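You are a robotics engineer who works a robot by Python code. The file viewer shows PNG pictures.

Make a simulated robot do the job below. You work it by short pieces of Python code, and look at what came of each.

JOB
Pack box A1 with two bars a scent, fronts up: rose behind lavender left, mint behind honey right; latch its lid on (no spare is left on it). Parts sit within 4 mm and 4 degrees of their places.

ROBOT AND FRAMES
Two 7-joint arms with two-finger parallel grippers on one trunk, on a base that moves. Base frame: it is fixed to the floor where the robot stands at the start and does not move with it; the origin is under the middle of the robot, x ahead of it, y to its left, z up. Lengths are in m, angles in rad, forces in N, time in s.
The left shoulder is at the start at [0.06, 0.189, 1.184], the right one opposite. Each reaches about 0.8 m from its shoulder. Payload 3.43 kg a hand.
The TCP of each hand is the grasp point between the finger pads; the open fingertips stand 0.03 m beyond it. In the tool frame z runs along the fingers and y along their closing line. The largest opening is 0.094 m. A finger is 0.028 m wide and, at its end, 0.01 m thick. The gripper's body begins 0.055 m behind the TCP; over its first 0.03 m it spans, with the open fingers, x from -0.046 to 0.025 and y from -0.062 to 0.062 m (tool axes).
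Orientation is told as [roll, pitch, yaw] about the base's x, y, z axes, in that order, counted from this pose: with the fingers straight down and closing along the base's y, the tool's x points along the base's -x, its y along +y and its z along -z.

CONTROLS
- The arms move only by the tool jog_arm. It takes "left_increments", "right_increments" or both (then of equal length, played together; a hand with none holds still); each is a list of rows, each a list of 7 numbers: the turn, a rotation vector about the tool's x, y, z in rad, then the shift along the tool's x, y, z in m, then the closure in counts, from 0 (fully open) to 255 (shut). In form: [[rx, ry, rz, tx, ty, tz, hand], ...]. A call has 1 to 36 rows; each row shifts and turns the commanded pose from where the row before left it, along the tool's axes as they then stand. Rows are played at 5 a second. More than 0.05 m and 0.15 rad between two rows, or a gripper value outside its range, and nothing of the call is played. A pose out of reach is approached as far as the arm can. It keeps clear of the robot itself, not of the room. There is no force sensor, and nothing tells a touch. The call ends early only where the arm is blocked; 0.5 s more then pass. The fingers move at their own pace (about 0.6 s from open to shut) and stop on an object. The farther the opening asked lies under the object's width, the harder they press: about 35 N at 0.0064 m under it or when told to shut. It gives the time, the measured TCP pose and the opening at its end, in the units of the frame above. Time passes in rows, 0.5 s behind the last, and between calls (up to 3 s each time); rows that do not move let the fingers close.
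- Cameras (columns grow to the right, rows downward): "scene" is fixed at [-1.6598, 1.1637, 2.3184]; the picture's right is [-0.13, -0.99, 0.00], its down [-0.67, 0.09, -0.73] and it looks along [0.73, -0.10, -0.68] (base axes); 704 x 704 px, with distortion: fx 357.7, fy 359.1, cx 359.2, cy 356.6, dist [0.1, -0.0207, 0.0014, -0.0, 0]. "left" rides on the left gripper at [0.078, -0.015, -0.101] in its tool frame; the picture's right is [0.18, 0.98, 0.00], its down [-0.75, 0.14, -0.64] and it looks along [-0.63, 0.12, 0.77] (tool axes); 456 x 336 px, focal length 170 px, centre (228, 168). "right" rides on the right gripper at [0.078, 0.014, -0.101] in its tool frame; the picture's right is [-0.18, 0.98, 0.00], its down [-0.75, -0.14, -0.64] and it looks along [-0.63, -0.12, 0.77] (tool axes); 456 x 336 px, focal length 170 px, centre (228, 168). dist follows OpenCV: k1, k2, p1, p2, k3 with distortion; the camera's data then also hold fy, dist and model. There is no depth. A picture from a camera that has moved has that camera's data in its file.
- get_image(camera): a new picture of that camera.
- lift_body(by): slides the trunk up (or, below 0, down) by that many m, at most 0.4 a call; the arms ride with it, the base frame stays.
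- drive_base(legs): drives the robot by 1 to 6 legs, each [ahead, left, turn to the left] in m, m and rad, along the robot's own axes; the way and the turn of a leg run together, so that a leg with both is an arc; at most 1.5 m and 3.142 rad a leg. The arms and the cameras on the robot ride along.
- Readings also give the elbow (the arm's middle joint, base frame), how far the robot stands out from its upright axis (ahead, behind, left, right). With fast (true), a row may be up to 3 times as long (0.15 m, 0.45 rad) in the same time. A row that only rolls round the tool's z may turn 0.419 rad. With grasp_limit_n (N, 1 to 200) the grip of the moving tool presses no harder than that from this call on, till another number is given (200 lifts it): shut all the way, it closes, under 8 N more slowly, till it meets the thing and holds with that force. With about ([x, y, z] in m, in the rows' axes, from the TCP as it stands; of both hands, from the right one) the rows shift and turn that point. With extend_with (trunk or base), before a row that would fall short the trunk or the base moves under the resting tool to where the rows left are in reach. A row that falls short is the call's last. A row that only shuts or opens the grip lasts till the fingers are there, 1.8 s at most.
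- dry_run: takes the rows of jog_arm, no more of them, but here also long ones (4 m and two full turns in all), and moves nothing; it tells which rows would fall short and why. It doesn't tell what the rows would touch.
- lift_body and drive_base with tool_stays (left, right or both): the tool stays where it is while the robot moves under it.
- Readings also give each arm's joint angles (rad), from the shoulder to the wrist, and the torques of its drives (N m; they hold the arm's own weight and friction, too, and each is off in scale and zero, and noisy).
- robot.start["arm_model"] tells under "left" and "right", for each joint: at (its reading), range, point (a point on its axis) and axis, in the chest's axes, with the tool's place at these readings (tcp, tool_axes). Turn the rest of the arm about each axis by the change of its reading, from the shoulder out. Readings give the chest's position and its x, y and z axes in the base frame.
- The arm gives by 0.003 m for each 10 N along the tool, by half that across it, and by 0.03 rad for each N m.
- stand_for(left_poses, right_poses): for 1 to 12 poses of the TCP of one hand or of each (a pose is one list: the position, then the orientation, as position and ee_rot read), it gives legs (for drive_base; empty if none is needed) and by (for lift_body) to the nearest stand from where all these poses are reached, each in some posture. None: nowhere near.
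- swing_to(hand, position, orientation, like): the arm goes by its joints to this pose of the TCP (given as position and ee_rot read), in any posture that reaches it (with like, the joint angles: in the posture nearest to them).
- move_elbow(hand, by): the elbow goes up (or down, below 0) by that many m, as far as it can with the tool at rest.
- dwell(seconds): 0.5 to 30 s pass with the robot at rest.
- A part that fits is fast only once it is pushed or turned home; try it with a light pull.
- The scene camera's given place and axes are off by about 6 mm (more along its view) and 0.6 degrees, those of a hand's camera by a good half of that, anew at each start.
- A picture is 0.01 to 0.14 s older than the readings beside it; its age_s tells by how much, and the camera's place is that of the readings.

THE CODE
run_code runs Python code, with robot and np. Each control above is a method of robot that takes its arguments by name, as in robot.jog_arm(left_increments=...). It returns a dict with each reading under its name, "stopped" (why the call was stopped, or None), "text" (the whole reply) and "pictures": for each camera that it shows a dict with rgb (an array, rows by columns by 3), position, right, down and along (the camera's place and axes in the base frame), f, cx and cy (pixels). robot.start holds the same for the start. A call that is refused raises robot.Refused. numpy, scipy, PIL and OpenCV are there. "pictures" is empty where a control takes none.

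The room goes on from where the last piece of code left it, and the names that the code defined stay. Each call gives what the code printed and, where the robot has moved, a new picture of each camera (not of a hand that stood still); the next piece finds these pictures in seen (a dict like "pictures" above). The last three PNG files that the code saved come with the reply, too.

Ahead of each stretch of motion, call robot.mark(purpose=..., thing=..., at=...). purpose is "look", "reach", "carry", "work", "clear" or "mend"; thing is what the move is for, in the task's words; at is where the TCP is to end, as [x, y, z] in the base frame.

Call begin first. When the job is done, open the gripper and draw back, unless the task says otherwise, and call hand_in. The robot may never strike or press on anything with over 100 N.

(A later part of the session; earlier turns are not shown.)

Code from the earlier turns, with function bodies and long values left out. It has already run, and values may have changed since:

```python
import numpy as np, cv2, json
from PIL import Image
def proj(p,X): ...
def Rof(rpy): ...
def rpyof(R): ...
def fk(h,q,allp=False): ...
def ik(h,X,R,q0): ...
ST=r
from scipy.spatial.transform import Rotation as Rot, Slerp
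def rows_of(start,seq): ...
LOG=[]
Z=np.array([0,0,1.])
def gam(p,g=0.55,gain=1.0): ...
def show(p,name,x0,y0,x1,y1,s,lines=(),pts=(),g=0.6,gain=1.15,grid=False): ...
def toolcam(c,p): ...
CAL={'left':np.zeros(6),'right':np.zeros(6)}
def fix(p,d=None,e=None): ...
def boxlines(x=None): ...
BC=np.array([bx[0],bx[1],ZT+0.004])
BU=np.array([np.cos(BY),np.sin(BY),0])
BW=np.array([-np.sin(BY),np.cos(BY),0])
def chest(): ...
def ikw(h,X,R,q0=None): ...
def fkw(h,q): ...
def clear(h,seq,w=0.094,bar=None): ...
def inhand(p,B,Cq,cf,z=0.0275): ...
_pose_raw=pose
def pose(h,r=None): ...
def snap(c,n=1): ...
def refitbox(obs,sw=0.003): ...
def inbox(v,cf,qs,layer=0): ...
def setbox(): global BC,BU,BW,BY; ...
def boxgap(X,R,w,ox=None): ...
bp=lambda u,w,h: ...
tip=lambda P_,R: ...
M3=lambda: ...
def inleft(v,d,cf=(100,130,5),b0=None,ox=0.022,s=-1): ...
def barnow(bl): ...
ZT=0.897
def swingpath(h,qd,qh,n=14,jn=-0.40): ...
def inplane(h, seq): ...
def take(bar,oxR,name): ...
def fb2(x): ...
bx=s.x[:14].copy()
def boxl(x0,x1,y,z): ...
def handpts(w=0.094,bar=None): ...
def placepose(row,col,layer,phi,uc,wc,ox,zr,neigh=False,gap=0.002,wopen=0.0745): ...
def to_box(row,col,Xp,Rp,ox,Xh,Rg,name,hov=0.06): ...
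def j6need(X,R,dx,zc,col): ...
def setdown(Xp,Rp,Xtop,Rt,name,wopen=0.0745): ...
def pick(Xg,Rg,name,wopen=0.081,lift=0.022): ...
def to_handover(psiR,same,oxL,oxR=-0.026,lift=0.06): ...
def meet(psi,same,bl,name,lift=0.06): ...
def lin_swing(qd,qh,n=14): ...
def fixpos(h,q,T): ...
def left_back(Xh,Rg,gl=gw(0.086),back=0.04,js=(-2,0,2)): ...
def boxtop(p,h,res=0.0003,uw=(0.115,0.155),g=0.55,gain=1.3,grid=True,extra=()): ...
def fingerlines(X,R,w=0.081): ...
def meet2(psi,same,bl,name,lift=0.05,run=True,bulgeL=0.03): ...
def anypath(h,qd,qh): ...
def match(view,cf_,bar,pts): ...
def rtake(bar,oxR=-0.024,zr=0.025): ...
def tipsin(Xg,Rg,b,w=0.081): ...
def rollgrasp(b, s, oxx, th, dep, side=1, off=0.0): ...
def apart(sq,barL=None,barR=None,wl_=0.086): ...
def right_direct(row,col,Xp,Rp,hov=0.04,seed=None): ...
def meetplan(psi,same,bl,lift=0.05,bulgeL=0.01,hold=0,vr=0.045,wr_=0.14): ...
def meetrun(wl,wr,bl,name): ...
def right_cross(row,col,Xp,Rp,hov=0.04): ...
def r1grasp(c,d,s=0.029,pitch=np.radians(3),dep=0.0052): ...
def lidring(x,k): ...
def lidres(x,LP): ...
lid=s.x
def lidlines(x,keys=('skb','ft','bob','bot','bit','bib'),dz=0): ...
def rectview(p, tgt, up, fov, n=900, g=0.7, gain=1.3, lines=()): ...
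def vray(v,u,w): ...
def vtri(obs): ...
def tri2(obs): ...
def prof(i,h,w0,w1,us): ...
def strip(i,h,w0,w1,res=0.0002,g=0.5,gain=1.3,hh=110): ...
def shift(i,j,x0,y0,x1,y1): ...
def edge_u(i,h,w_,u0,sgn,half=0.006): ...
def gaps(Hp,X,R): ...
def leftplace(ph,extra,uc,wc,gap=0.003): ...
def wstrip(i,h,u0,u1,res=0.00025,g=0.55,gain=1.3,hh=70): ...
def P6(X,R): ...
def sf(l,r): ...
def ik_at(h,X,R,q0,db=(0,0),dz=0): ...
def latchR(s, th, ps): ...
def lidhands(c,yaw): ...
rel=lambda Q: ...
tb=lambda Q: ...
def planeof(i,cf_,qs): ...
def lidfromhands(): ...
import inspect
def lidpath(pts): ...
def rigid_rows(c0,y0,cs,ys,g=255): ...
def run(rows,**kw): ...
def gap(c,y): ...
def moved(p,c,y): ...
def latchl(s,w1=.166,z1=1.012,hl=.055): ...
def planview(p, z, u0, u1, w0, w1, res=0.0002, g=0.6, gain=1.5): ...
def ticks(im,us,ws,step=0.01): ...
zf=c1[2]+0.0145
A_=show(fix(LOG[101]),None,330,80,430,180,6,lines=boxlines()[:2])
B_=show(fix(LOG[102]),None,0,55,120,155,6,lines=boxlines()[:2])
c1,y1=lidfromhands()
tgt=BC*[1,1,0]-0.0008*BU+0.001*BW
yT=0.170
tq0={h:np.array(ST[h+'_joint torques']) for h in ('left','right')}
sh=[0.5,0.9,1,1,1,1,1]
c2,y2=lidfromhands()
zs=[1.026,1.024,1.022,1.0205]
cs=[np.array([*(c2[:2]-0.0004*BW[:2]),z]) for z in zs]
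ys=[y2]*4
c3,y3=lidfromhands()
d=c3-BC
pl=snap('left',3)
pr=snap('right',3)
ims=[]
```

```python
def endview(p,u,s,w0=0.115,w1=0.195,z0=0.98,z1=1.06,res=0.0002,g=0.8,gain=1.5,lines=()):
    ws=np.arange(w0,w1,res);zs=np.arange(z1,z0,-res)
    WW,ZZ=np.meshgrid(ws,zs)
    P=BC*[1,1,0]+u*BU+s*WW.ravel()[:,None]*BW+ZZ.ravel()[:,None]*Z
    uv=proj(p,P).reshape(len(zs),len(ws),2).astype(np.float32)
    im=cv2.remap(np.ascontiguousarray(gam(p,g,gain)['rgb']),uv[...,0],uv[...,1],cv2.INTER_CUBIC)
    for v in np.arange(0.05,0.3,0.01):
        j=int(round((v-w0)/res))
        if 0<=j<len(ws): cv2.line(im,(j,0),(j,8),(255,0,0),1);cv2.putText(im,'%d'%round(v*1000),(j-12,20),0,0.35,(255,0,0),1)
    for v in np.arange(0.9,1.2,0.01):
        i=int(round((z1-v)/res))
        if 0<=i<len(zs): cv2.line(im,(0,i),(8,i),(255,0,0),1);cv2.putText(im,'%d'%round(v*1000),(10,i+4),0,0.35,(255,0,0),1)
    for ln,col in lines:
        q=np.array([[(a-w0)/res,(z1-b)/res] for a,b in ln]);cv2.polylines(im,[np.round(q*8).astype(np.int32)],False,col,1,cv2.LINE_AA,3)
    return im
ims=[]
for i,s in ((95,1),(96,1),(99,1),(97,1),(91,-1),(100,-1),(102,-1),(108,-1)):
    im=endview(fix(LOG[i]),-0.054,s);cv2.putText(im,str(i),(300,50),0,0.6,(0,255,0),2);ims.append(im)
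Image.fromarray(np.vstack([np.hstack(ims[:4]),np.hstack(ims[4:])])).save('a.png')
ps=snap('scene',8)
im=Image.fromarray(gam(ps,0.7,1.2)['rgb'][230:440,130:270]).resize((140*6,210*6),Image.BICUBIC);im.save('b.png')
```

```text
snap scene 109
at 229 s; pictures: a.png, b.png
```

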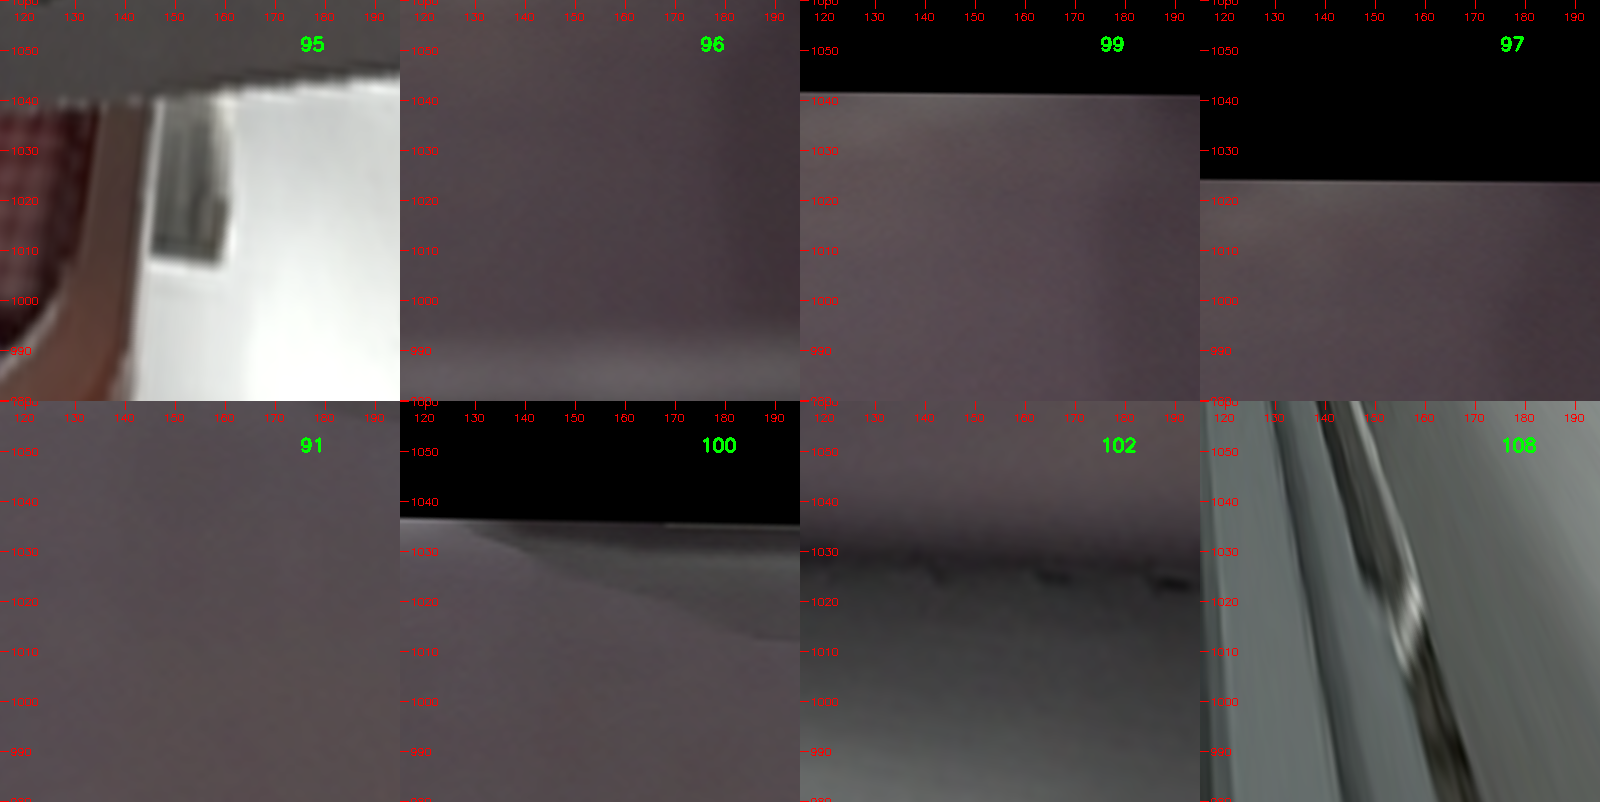

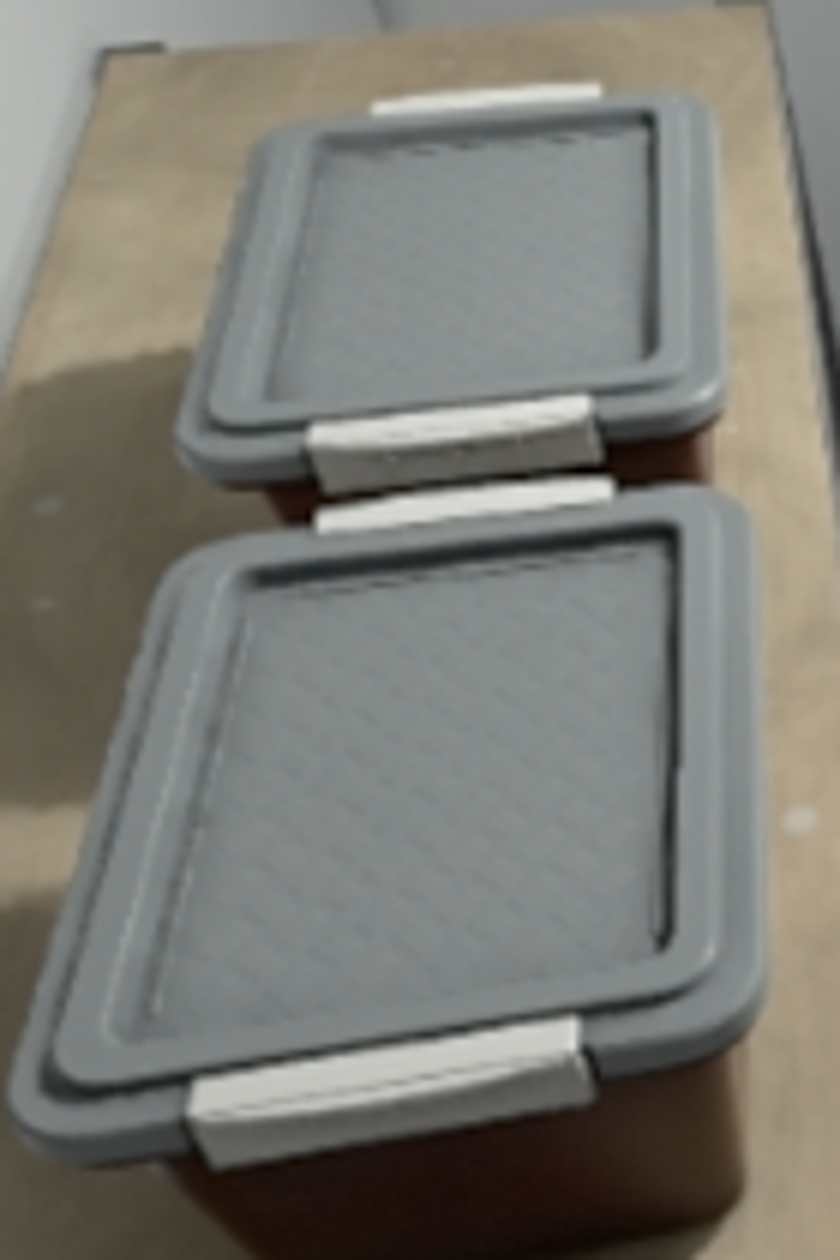

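```python
def PB(u,w,z): return BC*[1,1,0]+u*BU+w*BW+z*Z
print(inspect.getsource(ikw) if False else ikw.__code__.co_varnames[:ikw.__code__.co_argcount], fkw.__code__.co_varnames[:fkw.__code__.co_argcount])
qL=np.array(ST['left_joint angles']);qR=np.array(ST['right_joint angles'])
print(qL,qR)
print(ikw('left',*pose('left'),qL))
am=robot.start['arm_model']['right']
print(am.keys() if isinstance(am,dict) else type(am))
print(am)
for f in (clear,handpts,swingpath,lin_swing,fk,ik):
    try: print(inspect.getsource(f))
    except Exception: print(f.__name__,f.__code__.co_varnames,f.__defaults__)
```

```text
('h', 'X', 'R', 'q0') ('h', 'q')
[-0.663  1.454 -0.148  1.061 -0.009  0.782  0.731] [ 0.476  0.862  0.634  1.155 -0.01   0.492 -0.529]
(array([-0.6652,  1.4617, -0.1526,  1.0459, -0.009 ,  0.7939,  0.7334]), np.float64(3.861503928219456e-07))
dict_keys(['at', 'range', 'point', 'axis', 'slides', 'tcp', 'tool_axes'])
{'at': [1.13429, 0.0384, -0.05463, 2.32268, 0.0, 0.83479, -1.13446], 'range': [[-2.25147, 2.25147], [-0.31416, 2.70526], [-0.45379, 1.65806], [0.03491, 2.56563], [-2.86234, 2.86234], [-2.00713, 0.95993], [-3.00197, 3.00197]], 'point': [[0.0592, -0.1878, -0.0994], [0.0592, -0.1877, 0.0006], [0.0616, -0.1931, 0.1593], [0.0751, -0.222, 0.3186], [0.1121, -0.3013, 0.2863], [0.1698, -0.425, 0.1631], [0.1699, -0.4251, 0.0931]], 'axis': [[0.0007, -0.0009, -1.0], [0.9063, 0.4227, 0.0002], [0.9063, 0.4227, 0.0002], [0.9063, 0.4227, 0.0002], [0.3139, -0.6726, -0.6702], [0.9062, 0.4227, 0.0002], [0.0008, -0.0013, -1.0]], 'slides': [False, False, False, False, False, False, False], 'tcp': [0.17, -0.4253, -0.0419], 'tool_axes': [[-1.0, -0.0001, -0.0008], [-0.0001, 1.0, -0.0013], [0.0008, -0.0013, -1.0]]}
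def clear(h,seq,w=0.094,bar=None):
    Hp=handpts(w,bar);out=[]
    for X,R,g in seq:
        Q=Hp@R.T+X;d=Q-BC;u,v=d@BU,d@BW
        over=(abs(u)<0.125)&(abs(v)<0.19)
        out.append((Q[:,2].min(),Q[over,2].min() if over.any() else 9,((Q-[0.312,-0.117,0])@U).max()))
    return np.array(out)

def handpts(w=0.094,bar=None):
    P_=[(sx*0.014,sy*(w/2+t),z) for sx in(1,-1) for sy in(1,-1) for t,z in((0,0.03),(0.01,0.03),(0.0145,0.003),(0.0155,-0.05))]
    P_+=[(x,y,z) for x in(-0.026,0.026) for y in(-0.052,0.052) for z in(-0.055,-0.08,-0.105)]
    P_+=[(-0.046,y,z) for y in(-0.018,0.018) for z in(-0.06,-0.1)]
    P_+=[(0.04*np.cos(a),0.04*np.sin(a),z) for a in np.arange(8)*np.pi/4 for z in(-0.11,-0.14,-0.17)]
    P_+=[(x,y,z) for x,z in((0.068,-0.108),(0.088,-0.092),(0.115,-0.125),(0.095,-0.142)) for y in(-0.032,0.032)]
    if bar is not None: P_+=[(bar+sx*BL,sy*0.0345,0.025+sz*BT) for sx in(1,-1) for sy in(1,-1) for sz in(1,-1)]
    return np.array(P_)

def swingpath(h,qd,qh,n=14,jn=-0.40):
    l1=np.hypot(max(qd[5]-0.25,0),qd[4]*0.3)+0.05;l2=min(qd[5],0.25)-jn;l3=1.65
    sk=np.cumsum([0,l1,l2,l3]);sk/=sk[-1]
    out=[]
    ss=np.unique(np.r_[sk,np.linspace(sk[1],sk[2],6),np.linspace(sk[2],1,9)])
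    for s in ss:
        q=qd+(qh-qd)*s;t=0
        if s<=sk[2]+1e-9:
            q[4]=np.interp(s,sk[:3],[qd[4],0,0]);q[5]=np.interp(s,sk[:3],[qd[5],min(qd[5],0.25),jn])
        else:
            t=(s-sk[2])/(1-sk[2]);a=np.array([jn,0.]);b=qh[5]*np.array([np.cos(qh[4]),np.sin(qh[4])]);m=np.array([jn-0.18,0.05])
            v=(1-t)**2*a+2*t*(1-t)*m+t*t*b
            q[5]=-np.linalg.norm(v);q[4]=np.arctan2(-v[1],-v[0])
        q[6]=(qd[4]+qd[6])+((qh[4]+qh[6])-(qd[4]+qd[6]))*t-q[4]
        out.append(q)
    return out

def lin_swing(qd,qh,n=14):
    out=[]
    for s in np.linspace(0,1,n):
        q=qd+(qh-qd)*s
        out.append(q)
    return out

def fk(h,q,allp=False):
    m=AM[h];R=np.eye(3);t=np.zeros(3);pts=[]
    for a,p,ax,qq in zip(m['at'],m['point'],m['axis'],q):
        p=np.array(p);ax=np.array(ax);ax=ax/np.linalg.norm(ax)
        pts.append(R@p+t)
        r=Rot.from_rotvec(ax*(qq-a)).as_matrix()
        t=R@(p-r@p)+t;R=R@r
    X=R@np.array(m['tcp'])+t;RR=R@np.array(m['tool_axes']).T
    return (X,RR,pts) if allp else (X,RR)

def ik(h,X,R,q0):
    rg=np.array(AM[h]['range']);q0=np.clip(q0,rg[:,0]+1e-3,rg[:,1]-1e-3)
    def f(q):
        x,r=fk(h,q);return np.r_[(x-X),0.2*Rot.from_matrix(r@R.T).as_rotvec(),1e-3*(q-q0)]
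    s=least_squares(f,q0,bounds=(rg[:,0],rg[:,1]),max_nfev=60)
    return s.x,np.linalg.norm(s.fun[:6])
at 229 s; pictures: none, as the robot has not moved
```

```python
def tipTCP(s,R,u,w,z):
    # place the upper edge of the closed fingertips (the one towards the box) at box coordinates (u,|w|,z)
    sy=1 if R[:,1]@(-s*BW+Z)>0 else -1
    return PB(u,s*w,z)-R@np.array([0,sy*0.010,0.03])
def wpts(h,q,dz=0):
    c,A=chest();X,R,pts=fk(h,q,True);return np.array([A@p+c+dz*Z for p in pts])
for h,s,seeds in (('left',1,{'pos':[-0.4,1.3,0,1.2,1.6,0.6,-1.0]}),('right',-1,{'pos':[0.9,0.9,0.6,1.2,1.2,0.9,-1.7],'neg':[0.9,0.9,0.6,1.2,-1.95,-1.2,1.4]})):
  for nm,q0 in seeds.items():
    for th in (35,45,55,65):
      for ps in (0,15,30,45):
        R=latchR(s,np.radians(th),np.radians(ps));o=[]
        for w,z in ((0.150,0.988),(0.135,1.03)):
            X=tipTCP(s,R,-0.02,w,z);q,e=ik_at(h,X,R,q0);P=wpts(h,q)
            o.append((q,e,((P-BC)@BW*s).max()))
        if max(a[1] for a in o)<2e-3: print(h,nm,th,ps,o[0][0].round(2),o[1][0].round(2),round(o[0][2],3))
```

```text
left pos 35 0 [-0.45  1.24  0.3   1.46  1.88  0.55 -1.33] [-0.48  1.14  0.26  1.56  1.85  0.54 -1.26] 0.479
left pos 35 15 [-0.55  1.16  0.45  1.55  2.63  0.67 -1.94] [-0.58  1.03  0.44  1.64  2.63  0.63 -1.9 ] 0.479
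left pos 45 0 [-0.37  1.31  0.32  1.42  1.92  0.75 -1.45] [-0.41  1.19  0.31  1.53  1.93  0.74 -1.41] 0.479
left pos 45 15 [-0.47  1.24  0.46  1.52  2.51  0.88 -1.89] [-0.51  1.11  0.45  1.63  2.53  0.85 -1.86] 0.479
left pos 55 0 [-0.31  1.41  0.31  1.36  1.9   0.94 -1.5 ] [-0.35  1.28  0.32  1.47  1.93  0.93 -1.49] 0.479
left pos 55 15 [-0.4   1.1   0.99  1.02  2.33  0.96 -1.72] [-0.45  0.97  0.94  1.2   2.38  0.96 -1.72] 0.479
left pos 55 30 [-0.56  0.97  1.47  0.6   2.79  0.96 -1.87] [-0.61  0.78  1.45  0.82  2.84  0.96 -1.87] 0.479
left pos 65 15 [-0.35  1.16  1.56  0.1   2.12  0.96 -1.39] [-0.39  0.91  1.6   0.33  2.18  0.96 -1.42] 0.479
right pos 35 30 [ 0.94  1.35  0.45  0.9   1.01  0.95 -1.66] [ 0.92  1.15  0.55  1.05  1.05  0.92 -1.7 ] 0.275
right pos 35 45 [ 1.01  1.65 -0.14  1.45  1.42  0.96 -2.14] [ 1.    1.37  0.14  1.48  1.46  0.96 -2.18] 0.252
right neg 35 0 [ 0.77  1.73  0.05  0.51 -2.74 -1.35  2.12] [ 0.76  1.42  0.25  0.73 -2.71 -1.25  2.09] 0.293
right neg 35 15 [ 0.86  1.45  0.31  0.77 -2.47 -1.06  1.84] [ 0.84  1.24  0.41  0.93 -2.44 -1.02  1.81] 0.288
right neg 35 30 [ 0.94  1.35  0.47  0.89 -2.14 -0.95  1.48] [ 0.92  1.14  0.56  1.04 -2.1  -0.93  1.45] 0.275
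right neg 35 45 [ 1.02  1.32  0.61  0.91 -1.8  -0.99  1.14] [ 1.    1.11  0.71  1.06 -1.76 -0.98  1.09] 0.254
right neg 45 15 [ 0.89  1.76  0.07  0.53 -2.47 -1.37  1.95] [ 0.88  1.45  0.28  0.76 -2.44 -1.27  1.88] 0.318
right neg 45 30 [ 0.97  1.55  0.31  0.74 -2.2  -1.17  1.66] [ 0.96  1.31  0.45  0.91 -2.17 -1.13  1.6 ] 0.301
right neg 45 45 [ 1.04  1.49  0.47  0.82 -1.9  -1.14  1.36] [ 1.02  1.26  0.59  0.98 -1.86 -1.11  1.3 ] 0.275
right neg 55 30 [ 1.    1.85  0.07  0.52 -2.23 -1.42  1.85] [ 0.98  1.52  0.31  0.76 -2.19 -1.33  1.75] 0.322
right neg 55 45 [ 1.06  1.67  0.32  0.7  -1.96 -1.29  1.57] [ 1.04  1.41  0.48  0.89 -1.92 -1.26  1.48] 0.292
right neg 65 45 [ 1.07  1.92  0.11  0.54 -1.98 -1.47  1.79] [ 1.06  1.58  0.36  0.78 -1.95 -1.41  1.66] 0.305
at 229 s; pictures: none, as the robot has not moved
```

```python
def outerTCP(s,R,u,w,z,op=0.094):
    # middle of the outer finger's pad-side tip edge at box coordinates (u,|w|,z)
    sy=1 if R[:,1]@(s*BW-Z*0.3)>0 else -1
    return PB(u,s*w,z)-R@np.array([0,sy*op/2,0.03])
for h,s,us_,seeds in (('left',1,(0.04,0.0,-0.04),{'pos':[-0.4,1.3,0,1.2,1.6,0.6,-1.0]}),('right',-1,(0.0,-0.04),{'pos':[0.9,0.9,0.6,1.2,1.2,0.9,-1.7]})):
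  for nm,q0 in seeds.items():
   for u in us_:
    for th in ((50,55,60,65) if s>0 else (35,40,45,50,55)):
      for ps in ((-10,0,10) if s>0 else (0,10,20,30,40)):
        R=latchR(s,np.radians(th),np.radians(ps));o=[]
        for w,z in ((0.145,0.980),(0.16,1.005)):
            X=outerTCP(s,R,u,w,z);q,e=ik_at(h,X,R,q0);o.append((q,e))
        if max(a[1] for a in o)<1e-3: print(h,nm,u,th,ps,o[0][0].round(2),o[1][0].round(2))
```

```text
left pos 0.04 50 -10 [-0.34  1.54  0.01  1.11  1.35  0.9  -0.81] [-0.31  1.44  0.04  1.22  1.35  0.9  -0.85]
left pos 0.04 50 0 [-0.38  1.4   0.14  1.28  1.72  0.78 -1.15] [-0.34  1.31  0.15  1.37  1.71  0.79 -1.17]
left pos 0.04 50 10 [-0.42  1.3   0.28  1.36  2.13  0.76 -1.49] [-0.39  1.2   0.3   1.45  2.11  0.78 -1.51]
left pos 0.04 55 0 [-0.34  1.43  0.15  1.26  1.75  0.87 -1.21] [-0.31  1.34  0.17  1.35  1.74  0.89 -1.23]
left pos 0.04 55 10 [-0.39  1.33  0.28  1.35  2.12  0.87 -1.51] [-0.35  1.24  0.3   1.44  2.1   0.88 -1.53]
left pos 0.04 60 0 [-0.31  1.37  0.38  1.07  1.75  0.96 -1.21] [-0.28  1.12  0.8   0.82  1.65  0.96 -1.1 ]
left pos 0.04 60 10 [-0.36  1.32  0.41  1.23  2.09  0.96 -1.49] [-0.32  1.15  0.58  1.22  2.05  0.96 -1.48]
left pos 0.04 65 10 [-0.33  1.14  1.1   0.51  1.95  0.96 -1.25] [-0.29  0.98  1.28  0.45  1.89  0.96 -1.2 ]
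left pos 0.0 50 -10 [-0.38  1.43  0.1   1.28  1.51  0.86 -1.  ] [-0.35  1.33  0.12  1.38  1.5   0.87 -1.03]
left pos 0.0 50 0 [-0.42  1.31  0.24  1.39  1.89  0.8  -1.33] [-0.38  1.22  0.26  1.49  1.87  0.81 -1.35]
left pos 0.0 50 10 [-0.48  1.23  0.36  1.46  2.28  0.83 -1.63] [-0.44  1.14  0.38  1.56  2.25  0.84 -1.65]
left pos 0.0 55 -10 [-0.35  1.46  0.12  1.26  1.55  0.94 -1.08] [-0.32  1.36  0.14  1.36  1.54  0.95 -1.11]
left pos 0.0 55 0 [-0.38  1.34  0.25  1.38  1.9   0.9  -1.38] [-0.35  1.25  0.27  1.47  1.87  0.91 -1.39]
left pos 0.0 55 10 [-0.44  1.27  0.37  1.45  2.25  0.94 -1.64] [-0.4   1.17  0.38  1.55  2.22  0.95 -1.66]
left pos 0.0 60 0 [-0.35  1.16  0.78  0.93  1.82  0.96 -1.27] [-0.31  0.98  1.    0.85  1.75  0.96 -1.21]
left pos 0.0 60 10 [-0.4   1.08  0.9   1.    2.15  0.96 -1.51] [-0.36  0.93  1.01  1.03  2.1   0.96 -1.5 ]
left pos 0.0 65 10 [-0.37  1.01  1.37  0.41  2.02  0.96 -1.3 ] [-0.33  0.85  1.52  0.39  1.96  0.96 -1.26]
left pos -0.04 50 -10 [-0.42  1.34  0.19  1.41  1.66  0.85 -1.17] [-0.39  1.25  0.21  1.5   1.65  0.86 -1.2 ]
left pos -0.04 50 0 [-0.47  1.24  0.34  1.49  2.04  0.84 -1.48] [-0.43  1.14  0.35  1.59  2.02  0.84 -1.5 ]
left pos -0.04 50 10 [-0.54  1.18  0.43  1.56  2.41  0.91 -1.74] [-0.5   1.09  0.44  1.65  2.38  0.92 -1.76]
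left pos -0.04 55 -10 [-0.39  1.37  0.21  1.39  1.69  0.94 -1.24] [-0.35  1.28  0.23  1.48  1.67  0.95 -1.27]
left pos -0.04 55 0 [-0.43  1.27  0.34  1.48  2.03  0.94 -1.52] [-0.39  1.18  0.36  1.57  2.    0.95 -1.54]
left pos -0.04 55 10 [-0.5   1.06  0.76  1.31  2.33  0.96 -1.68] [-0.46  0.93  0.84  1.36  2.29  0.96 -1.68]
left pos -0.04 60 0 [-0.39  1.    1.09  0.83  1.89  0.96 -1.32] [-0.36  0.84  1.24  0.81  1.83  0.96 -1.28]
left pos -0.04 60 10 [-0.46  0.91  1.23  0.85  2.22  0.96 -1.53] [-0.42  0.76  1.32  0.89  2.17  0.96 -1.52]
right pos 0.0 35 20 [ 0.78  1.21  0.48  1.02  0.9   0.9  -1.48] [ 0.81  1.16  0.46  1.03  0.86  0.94 -1.44]
right pos 0.0 35 30 [ 0.84  1.15  0.6   1.06  1.16  0.87 -1.75] [ 0.86  1.1   0.57  1.09  1.11  0.89 -1.7 ]
right pos 0.0 35 40 [ 0.88  1.12  0.72  1.06  1.41  0.91 -2.01] [ 0.9   1.06  0.7   1.1   1.35  0.92 -1.95]
right pos 0.0 40 30 [ 0.86  1.26  0.46  1.07  1.11  0.96 -1.68] [ 0.88  1.38  0.06  1.37  1.1   0.96 -1.7 ]
right pos -0.04 35 10 [ 0.79  1.2   0.46  1.03  0.67  0.94 -1.34] [ 0.82  1.22  0.28  1.17  0.65  0.96 -1.33]
right pos -0.04 35 20 [ 0.86  1.13  0.55  1.11  0.91  0.86 -1.59] [ 0.88  1.08  0.54  1.12  0.86  0.9  -1.55]
right pos -0.04 35 30 [ 0.92  1.09  0.67  1.13  1.15  0.86 -1.86] [ 0.94  1.03  0.64  1.16  1.1   0.89 -1.8 ]
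right pos -0.04 35 40 [ 0.97  1.07  0.78  1.12  1.37  0.91 -2.09] [ 0.99  1.01  0.75  1.16  1.32  0.93 -2.04]
right pos -0.04 40 30 [ 0.94  1.16  0.6   1.09  1.09  0.95 -1.76] [ 0.96  1.2   0.36  1.28  1.07  0.96 -1.76]
at 229 s; pictures: none, as the robot has not moved
```

```python
from scipy.interpolate import CubicSpline
def mk(h,seq):
    Xp,Rp=pose(h);rows=[]
    for X,R,g in seq:
        rows.append([float(v) for v in (*Rot.from_matrix(Rp.T@R).as_rotvec(),*(Rp.T@(X-Xp)),g)]);Xp,Rp=X,R
    return rows
HG=np.array([0.1377,1.0185])
LP=np.array([(0.148,1.014),(0.148,1.0385),(0.156,1.040),(0.156,1.0425),(0.133,1.0425),(0.133,1.0395),(0.145,1.0395),(0.145,1.014),(0.148,1.014)])
def latchprof(a):
    c,s=np.cos(-a),np.sin(-a);return (LP-HG)@np.array([[c,s],[-s,c]])+HG
LIDP=np.array([(0.0,1.0354),(0.117,1.0354),(0.117,1.0446),(0.1326,1.0446),(0.1326,1.0393),(0.1445,1.0393),(0.1445,1.0364),(0.1425,1.0364),(0.1425,1.018),(0.131,1.018),(0.118,0.9)])
def fingers2d(s,X,R,op):
    out=[]
    for sy in (1,-1):
        P=np.array([(sx*0.014,sy*(op/2+t),z) for sx in (1,-1) for t,z in ((0,0.03),(0.01,0.03),(0.01,0.003),(0.0155,0.002),(0.0155,-0.055),(0,-0.055))])@R.T+X
        q=np.stack([(P-BC)@BW*s,P[:,2]],1);out.append(q[cv2.convexHull(q.astype(np.float32),returnPoints=False)[:,0]])
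    return out
def densify(P,n=12): return np.concatenate([np.linspace(P[i],P[i+1],n) for i in range(len(P)-1)])
def pd(poly,pts): return min(-cv2.pointPolygonTest((poly*1000).astype(np.float32),(float(p[0]*1000),float(p[1]*1000)),True) for p in pts)
def draw2d(s,seq,a,name,ops=None):
    im=np.full((800,1000,3),255,np.uint8);f=lambda P:np.round(np.stack([(P[:,0]-0.05)*5000,(1.11-P[:,1])*5000],1)).astype(np.int32)
    cv2.polylines(im,[f(LIDP)],False,(0,0,0),2)
    for aa in np.atleast_1d(a): cv2.polylines(im,[f(latchprof(aa))],True,(255,0,0),2)
    for i,(X,R,g) in enumerate(seq):
        for P in fingers2d(s,X,R,0.094 if ops is None else ops[i]): cv2.polylines(im,[f(P)],True,(0,int(200*i/len(seq)),255-int(200*i/len(seq))),1)
    Image.fromarray(im).save(name)
X0,R0=pose('left');uL=(X0-BC)@BU;print('u',uL,'w',(X0-BC)@BW)
seq=[(X0+0.002*Z,R0,255),(X0+0.0035*Z,R0,255),(X0+0.007*Z,latchR(1,0,0),0)]
K=np.array([(0,0.172,1.0468),(7,0.1765,1.044),(15,0.181,1.036),(23,0.184,1.026),(31,0.184,1.015),(39,0.181,1.004),(46,0.175,0.994),(51.5,0.166,0.9865),(54.5,0.156,0.9815),(55,0.150,0.979)])
for th,w,z in K[1:]:
    R=latchR(1,np.radians(th),0);seq.append((outerTCP(1,R,uL,w,z),R,0))
q=qL
for X,R,g in seq[2:]:
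    F=fingers2d(1,X,R,0.094);q,e=ik_at('left',X,R,q)
    print(round(min(pd(P,densify(latchprof(np.radians(101)))) for P in F),1),round(min(pd(P,densify(LIDP)) for P in F),1),q.round(2),round(e,4))
draw2d(1,seq[2:],np.radians(101),'a.png')
rowsL=mk('left',seq)
print(robot.dry_run(left_increments=rowsL)['text'])
```

```text
u 0.0463587643937756 w 0.1248316327370777
29.8 11.3 [-0.66  1.43 -0.15  1.07  0.    0.78  0.72] 0.0
29.2 20.1 [-0.61  1.34 -0.11  1.23  0.17  0.61  0.54] 0.0
25.7 25.4 [-0.55  1.27 -0.04  1.33  0.48  0.47  0.19] 0.0
23.1 26.6 [-0.49  1.2   0.1   1.34  0.91  0.44 -0.27] 0.0
22.1 23.2 [-0.43  1.16  0.25  1.29  1.26  0.5  -0.67] 0.0
21.3 20.6 [-0.37  1.17  0.35  1.23  1.48  0.61 -0.92] 0.0
17.3 18.5 [-0.33  1.21  0.39  1.18  1.59  0.73 -1.06] 0.0
12.5 18.2 [-0.31  1.27  0.4   1.12  1.65  0.82 -1.12] 0.0
10.7 20.0 [-0.32  1.32  0.39  1.08  1.68  0.87 -1.14] 0.0
9.4 20.6 [-0.33  1.34  0.39  1.06  1.69  0.87 -1.14] 0.0
every row is in reach
at 229 s; pictures: scene, a.png
```

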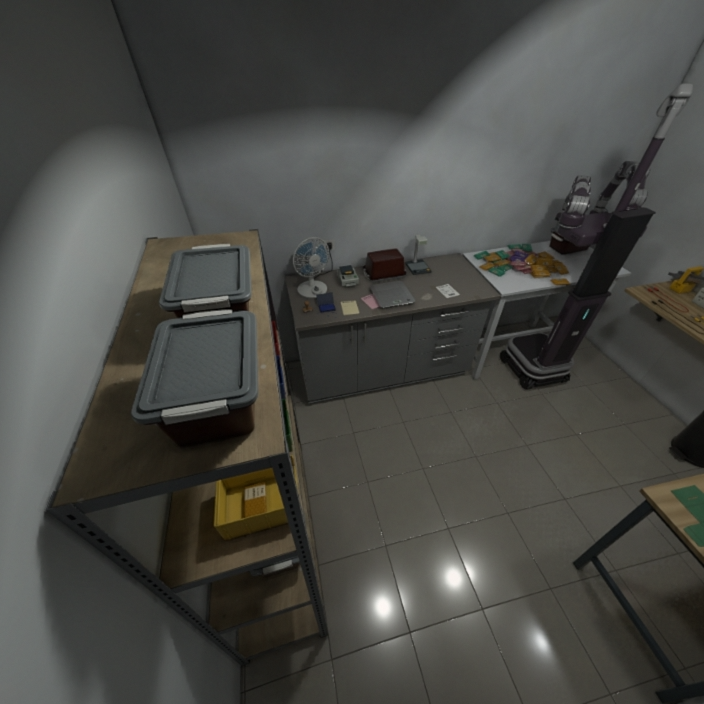

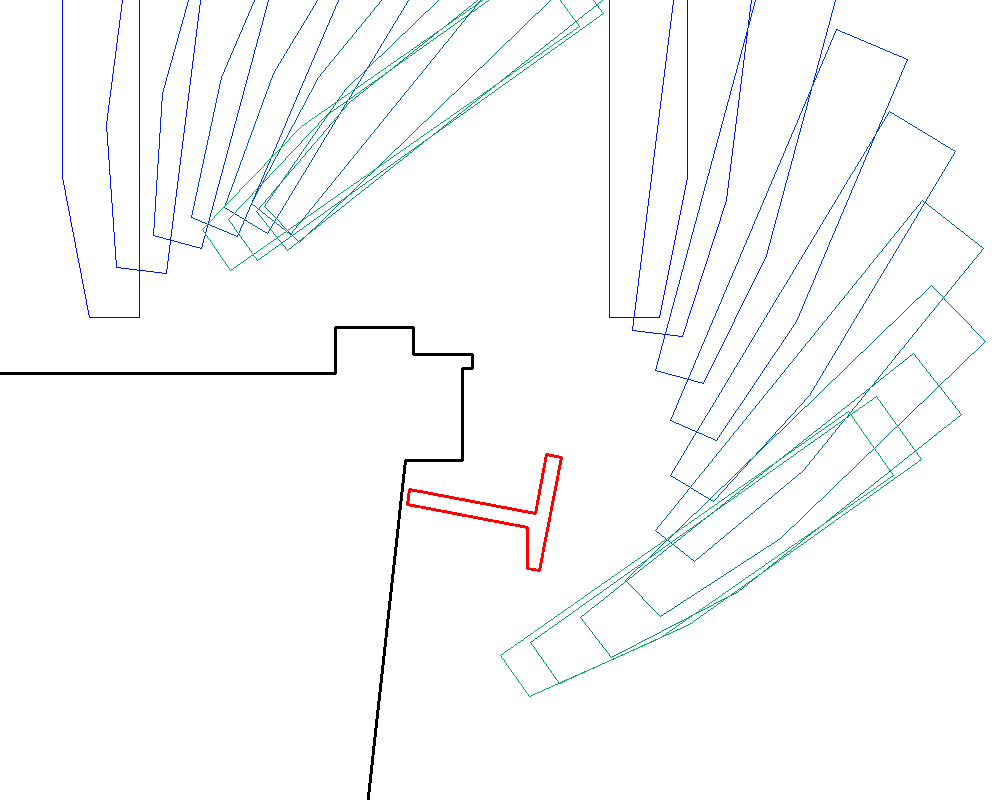

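```python
robot.mark(purpose='reach',thing='left latch',at=[float(v) for v in seq[-1][0]])
r=run(dict(left_increments=rowsL))
X,R=pose('left');print('err',(X-seq[-1][0]).round(4),Rot.from_matrix(R@seq[-1][1].T).as_rotvec().round(3))
for h in tq0: print(h,ST[h+'_joint angles'],ST[h+'_joint torques'],ST[h+'_position'],ST[h+'_ee_rot'],ST[h+'_gripper_width'])
print(ST['chest position'])
pl=snap('left',4);pr=snap('right',3)
def latch3d(s,a,us=(-0.054,0.054)):
    P=latchprof(a);L_=[([PB(u,s*w,z) for w,z in P],(255,0,255)) for u in us]
    return L_
show(fix(pl),'a.png',100,100,360,336,4,lines=latch3d(1,np.radians(101)),g=0.7,gain=1.3)
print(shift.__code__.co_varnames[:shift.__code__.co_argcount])
```

```text
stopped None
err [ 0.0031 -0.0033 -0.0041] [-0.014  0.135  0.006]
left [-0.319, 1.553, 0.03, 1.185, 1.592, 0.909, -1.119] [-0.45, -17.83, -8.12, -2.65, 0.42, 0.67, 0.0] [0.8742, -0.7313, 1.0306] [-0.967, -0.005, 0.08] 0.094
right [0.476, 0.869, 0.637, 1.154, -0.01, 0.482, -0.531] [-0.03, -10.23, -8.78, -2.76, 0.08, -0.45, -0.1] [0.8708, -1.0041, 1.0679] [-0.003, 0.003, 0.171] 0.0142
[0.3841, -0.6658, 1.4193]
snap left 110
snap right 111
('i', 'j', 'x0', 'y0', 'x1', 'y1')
at 231 s; pictures: scene, left, a.png
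```

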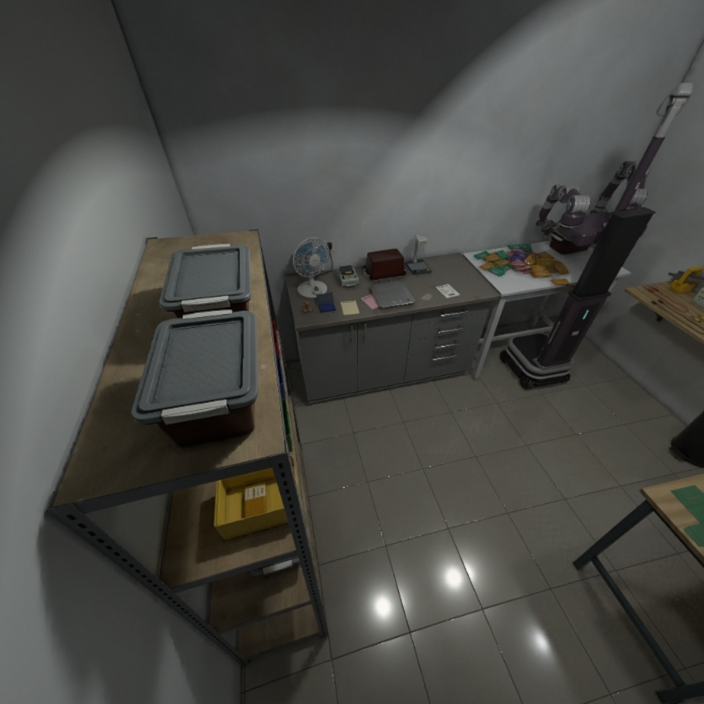

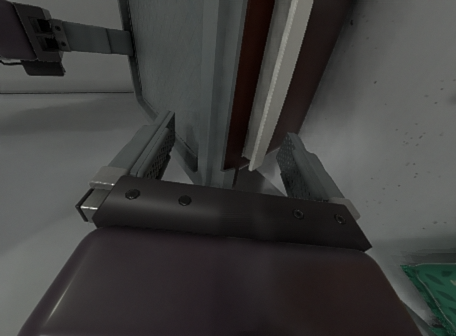

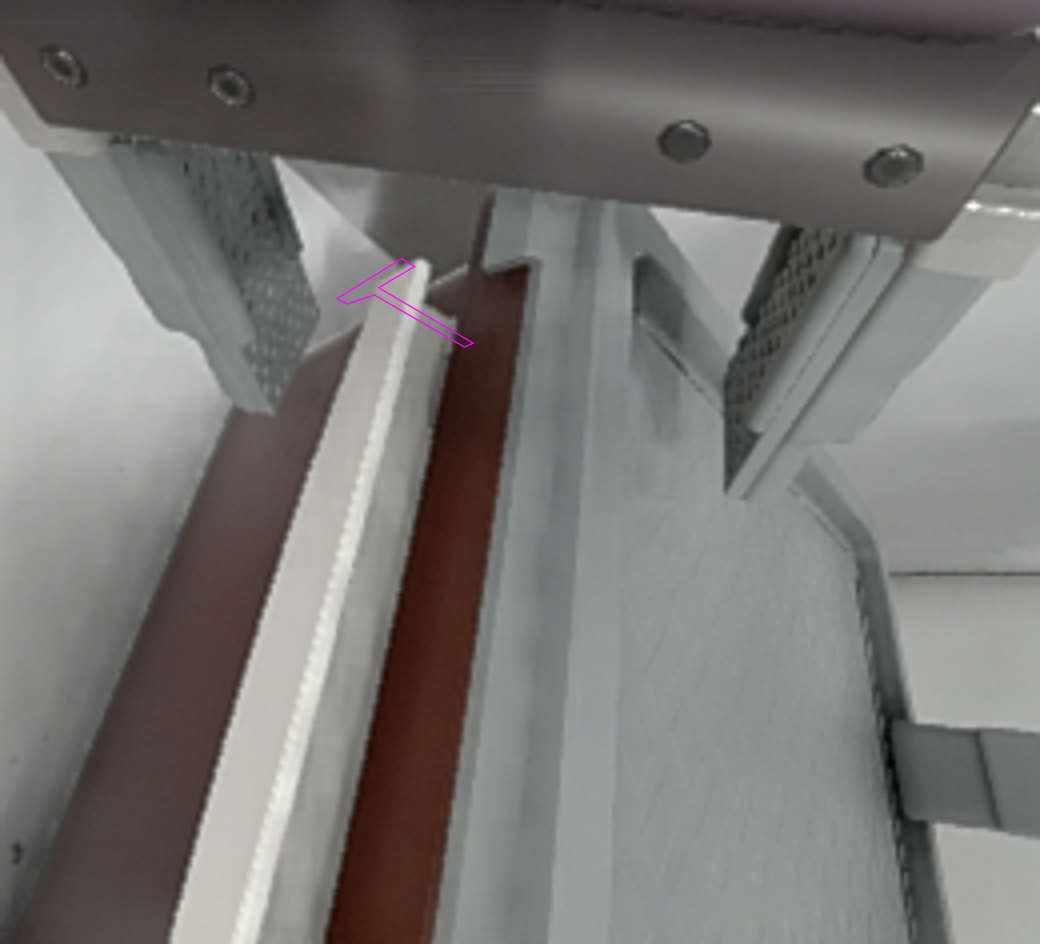

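```python
print(r['text'])
Xr,Rr_=_pose_raw('left');Xd,Rd=seq[-1][:2]
print('raw',Rot.from_matrix(Rr_@Rd.T).as_rotvec().round(3),(Xr-Xd).round(4))
Xk,Rk=fkw('left',np.array(ST['left_joint angles']))[:2];print('fk',Rot.from_matrix(Rk@Rd.T).as_rotvec().round(3),(Xk-Xd).round(4))
t=toolcam('left',{});M=np.stack([t['right'],t['down'],t['along']],1);q=LOG[110]
Rc=np.stack([q['right'],q['down'],q['along']],1)@M.T;print('cam',Rot.from_matrix(Rc@Rd.T).as_rotvec().round(3),(q['position']-Rc@t['position']-Xd).round(4))
print(rpyof(Rd), rpyof(Rr_))
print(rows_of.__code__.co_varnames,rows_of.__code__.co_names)
print(np.round(rowsL,4))
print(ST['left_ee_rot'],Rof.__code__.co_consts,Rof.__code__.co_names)
```

```text
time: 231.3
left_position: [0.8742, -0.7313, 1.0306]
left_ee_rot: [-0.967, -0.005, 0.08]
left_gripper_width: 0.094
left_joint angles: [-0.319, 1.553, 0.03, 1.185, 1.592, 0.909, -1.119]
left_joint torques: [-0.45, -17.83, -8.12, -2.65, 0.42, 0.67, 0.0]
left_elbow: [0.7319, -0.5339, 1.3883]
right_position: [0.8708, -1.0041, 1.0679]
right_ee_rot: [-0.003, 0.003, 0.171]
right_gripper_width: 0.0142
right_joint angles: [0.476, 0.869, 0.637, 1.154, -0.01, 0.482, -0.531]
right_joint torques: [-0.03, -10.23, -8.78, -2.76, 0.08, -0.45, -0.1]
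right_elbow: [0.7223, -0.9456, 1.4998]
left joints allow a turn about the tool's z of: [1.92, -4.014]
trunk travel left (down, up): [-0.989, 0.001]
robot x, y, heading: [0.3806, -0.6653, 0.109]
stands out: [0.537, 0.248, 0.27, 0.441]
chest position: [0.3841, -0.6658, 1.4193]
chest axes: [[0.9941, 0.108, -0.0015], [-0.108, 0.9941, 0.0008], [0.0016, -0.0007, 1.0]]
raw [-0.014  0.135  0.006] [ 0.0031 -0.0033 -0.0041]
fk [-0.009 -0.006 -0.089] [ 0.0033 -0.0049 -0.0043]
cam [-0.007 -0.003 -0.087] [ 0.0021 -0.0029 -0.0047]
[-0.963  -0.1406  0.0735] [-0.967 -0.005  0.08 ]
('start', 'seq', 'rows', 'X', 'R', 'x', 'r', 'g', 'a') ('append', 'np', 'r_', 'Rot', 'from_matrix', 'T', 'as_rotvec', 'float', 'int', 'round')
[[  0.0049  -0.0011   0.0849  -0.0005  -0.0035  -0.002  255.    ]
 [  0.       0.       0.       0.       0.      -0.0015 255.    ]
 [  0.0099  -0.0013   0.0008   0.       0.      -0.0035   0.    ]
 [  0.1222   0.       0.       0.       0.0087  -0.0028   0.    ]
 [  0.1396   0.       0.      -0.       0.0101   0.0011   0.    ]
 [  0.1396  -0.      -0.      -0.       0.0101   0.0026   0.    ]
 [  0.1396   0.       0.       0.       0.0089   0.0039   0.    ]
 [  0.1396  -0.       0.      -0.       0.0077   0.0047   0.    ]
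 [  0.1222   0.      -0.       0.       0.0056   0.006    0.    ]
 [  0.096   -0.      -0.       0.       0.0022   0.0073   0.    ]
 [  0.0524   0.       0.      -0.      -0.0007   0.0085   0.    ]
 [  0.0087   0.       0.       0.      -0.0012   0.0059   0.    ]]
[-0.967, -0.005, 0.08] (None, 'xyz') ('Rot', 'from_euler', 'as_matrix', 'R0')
at 231 s; pictures: none, as the robot has not moved
```

```python
R0=np.diag([-1.,1.,-1.])
import types
mine=set('c0 y0 c1 y1 c2 y2 c3 y3 t n D K F P q X R A_ B_ HG LP d ps pl pr am cols lines sh zs cs ys tgt yT M o e u w z s h th ims im raw us ws zf seq f gap run ticks pd mk moved back PB PP RW dist us_ X0 R0 Xr Rr_ Xd Rd Xk Rk Rc qL qR uL r st seqs a b i k p nm cH yB zz Q c y col tq0 g q0 LIDP w0 w1 uv ok'.split())
def names(co):
    import dis
    s_={i.argval for i in dis.get_instructions(co) if i.opname=='LOAD_GLOBAL'}
    for c_ in co.co_consts:
        if isinstance(c_,types.CodeType): s_|=names(c_)
    return s_
for k_,v_ in list(globals().items()):
    if isinstance(v_,types.FunctionType) and v_.__globals__ is globals():
        x_=names(v_.__code__)&mine
        if x_: print(k_,x_)
X,R=pose('left');print('err',(X-seq[-1][0]).round(4),Rot.from_matrix(R@seq[-1][1].T).as_rotvec().round(3))
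ims=[]
for i in (108,111):
    for z in (1.012,1.0393):
        im,raw,us,ws=planview(fix(LOG[i]),z,-0.10,0.08,-0.18,-0.12);ims.append(ticks(im,us,ws))
Image.fromarray(np.hstack(ims)).save('a.png')
ims=[]
for z in (1.0446,1.0393,1.0225,1.018):
    im,raw,us,ws=planview(fix(LOG[110]),z,-0.06,0.12,0.11,0.18,g=0.8,gain=1.4);ims.append(ticks(im,us,ws))
Image.fromarray(np.hstack(ims)).save('b.png')
lidn=lid.copy();lidn[:2]=BC[:2];lidn[2]=bx[2]
show(fix(LOG[110]),'c.png',100,100,360,336,4,lines=lidlines(lidn,('ft','bot','bit'),1.0248-ZT),g=0.7,gain=1.3)
```

```text
Rof {'R0'}
rpyof {'R0'}
boxl {'R', 'X'}
j6need {'A_'}
moved {'c0', 'y0'}
back {'Q', 'c0', 'cs', 'k'}
tipTCP {'PB'}
outerTCP {'PB'}
latchprof {'LP', 'HG'}
draw2d {'LIDP'}
latch3d {'PB'}
err [ 0.0026 -0.0031 -0.0044] [-0.007 -0.004 -0.088]
at 231 s; pictures: a.png, b.png, c.png
```

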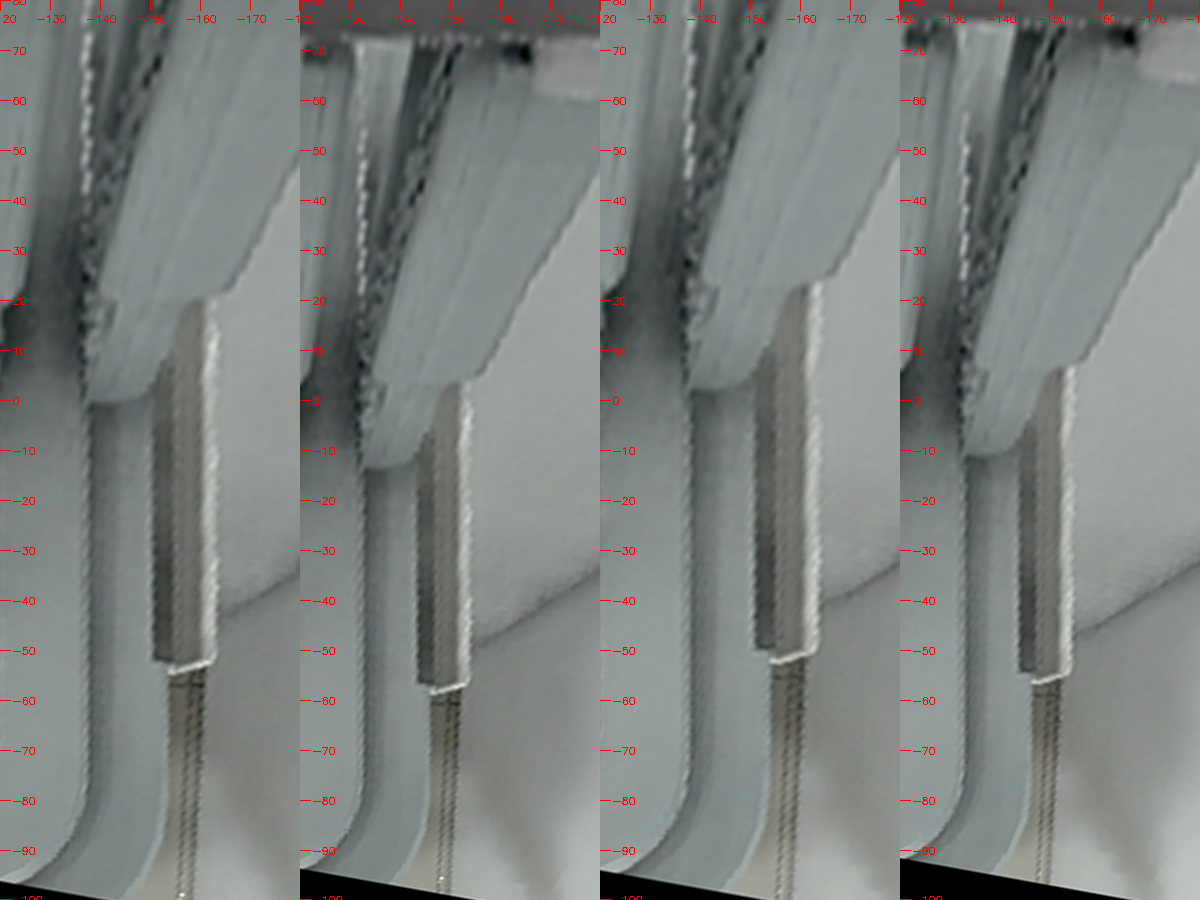

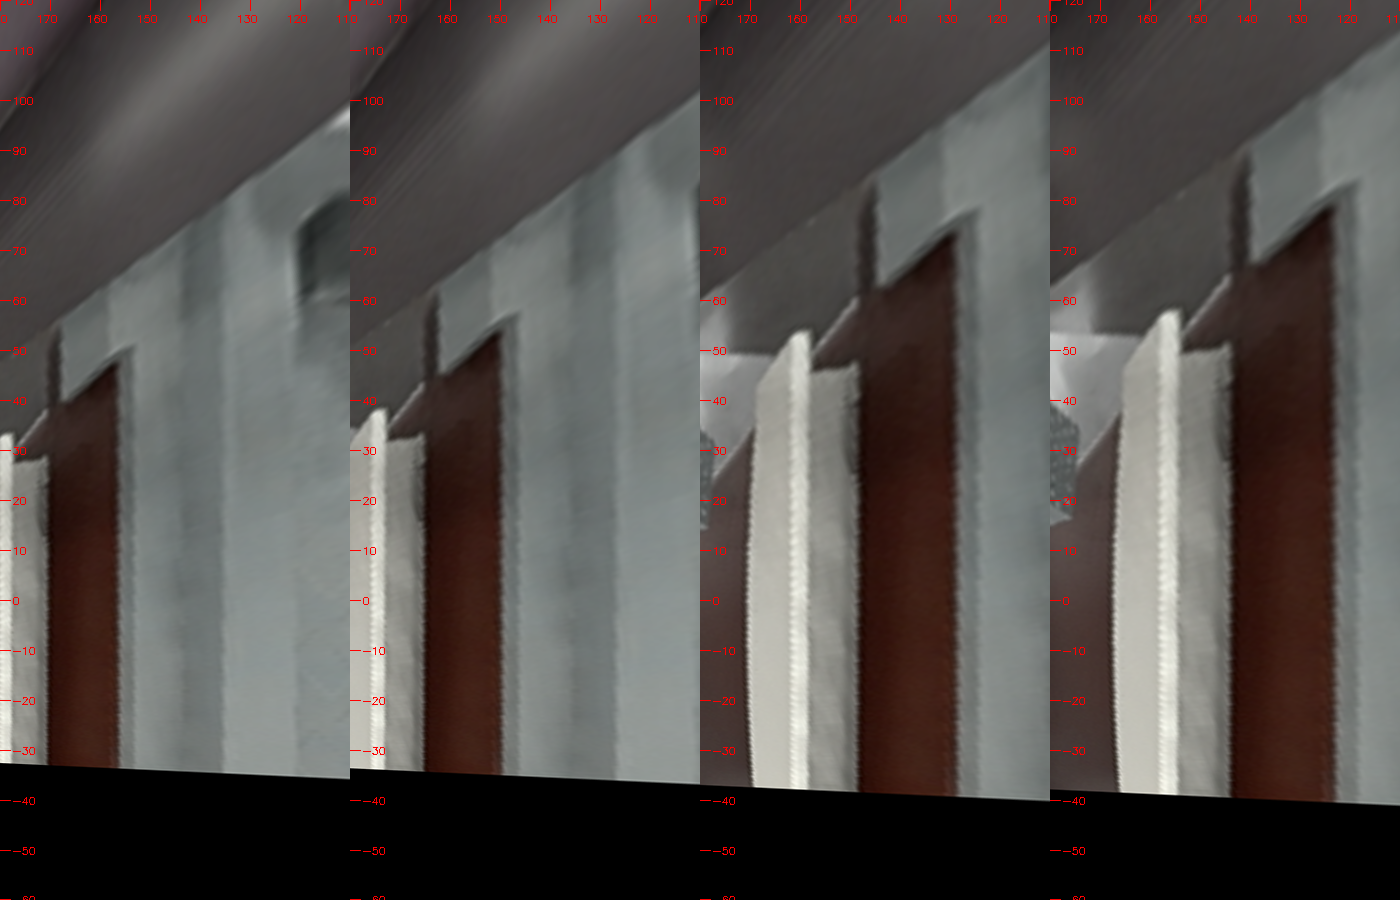

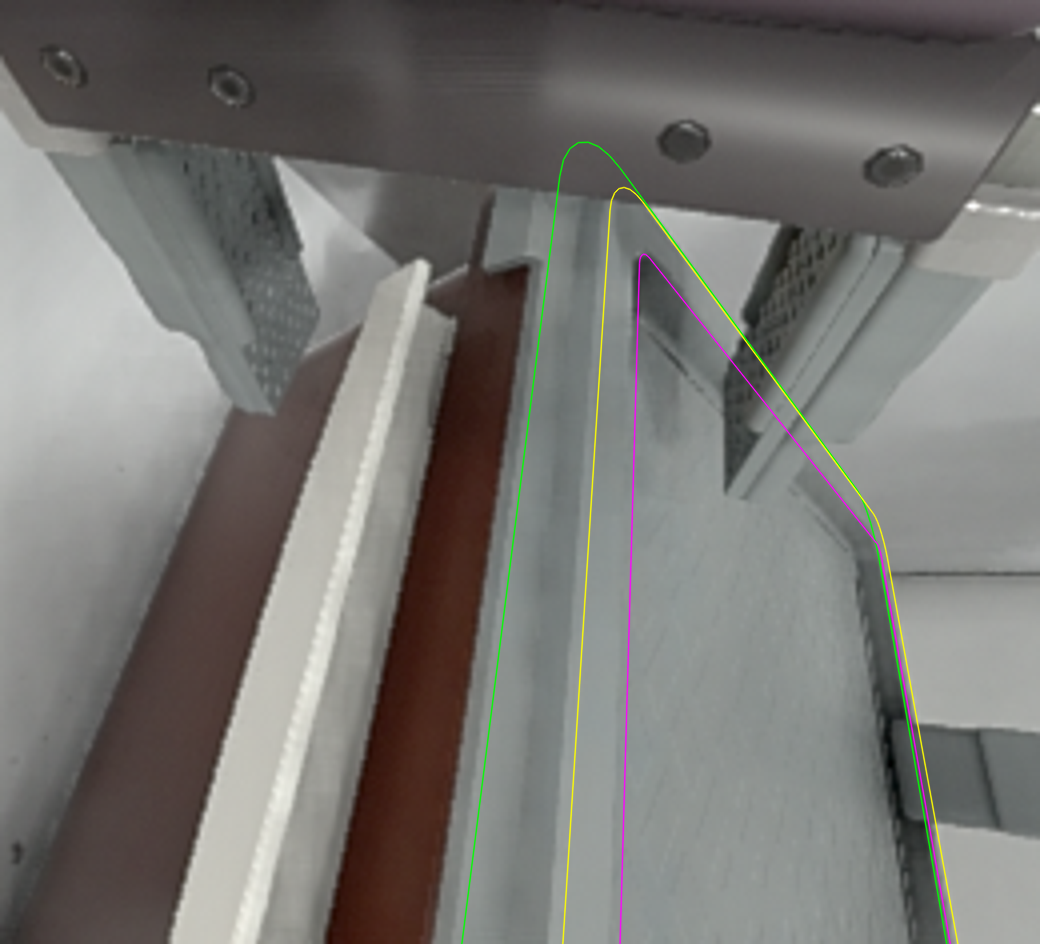

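```python
p=fix(LOG[110]);d=p['position']-BC;print(d@BU,d@BW,p['position'][2])
X,R=pose('left')
F=fingers2d(1,X,R,0.094)
lines=[(latchprof(np.radians(101)),(255,0,255)),(LIDP,(0,255,0))]
im1=endview(p,0.054,1,w0=0.11,w1=0.19,z0=0.97,z1=1.06,res=0.0001,lines=lines,gain=1.3)
im2=endview(p,0.0,1,w0=0.11,w1=0.19,z0=0.97,z1=1.06,res=0.0001,lines=lines+[(np.vstack([P,P[:1]]),(0,128,255)) for P in F],gain=1.3)
Image.fromarray(np.hstack([im1,im2])).save('a.png')
P=np.array([(sx*0.014,0.047,0.03) for sx in(1,-1)])@R.T+X
print((P-BC)@BU,(P-BC)@BW,P[:,2])
show(p,'b.png',130,130,250,240,8,lines=[(P,(0,255,0))],g=0.8,gain=1.4)
```

```text
-0.019093490432337643 0.22718033802497353 1.1011950919460676
[0.0348 0.0627] [0.1473 0.1448] [0.9746 0.9747]
at 231 s; pictures: a.png, b.png
```

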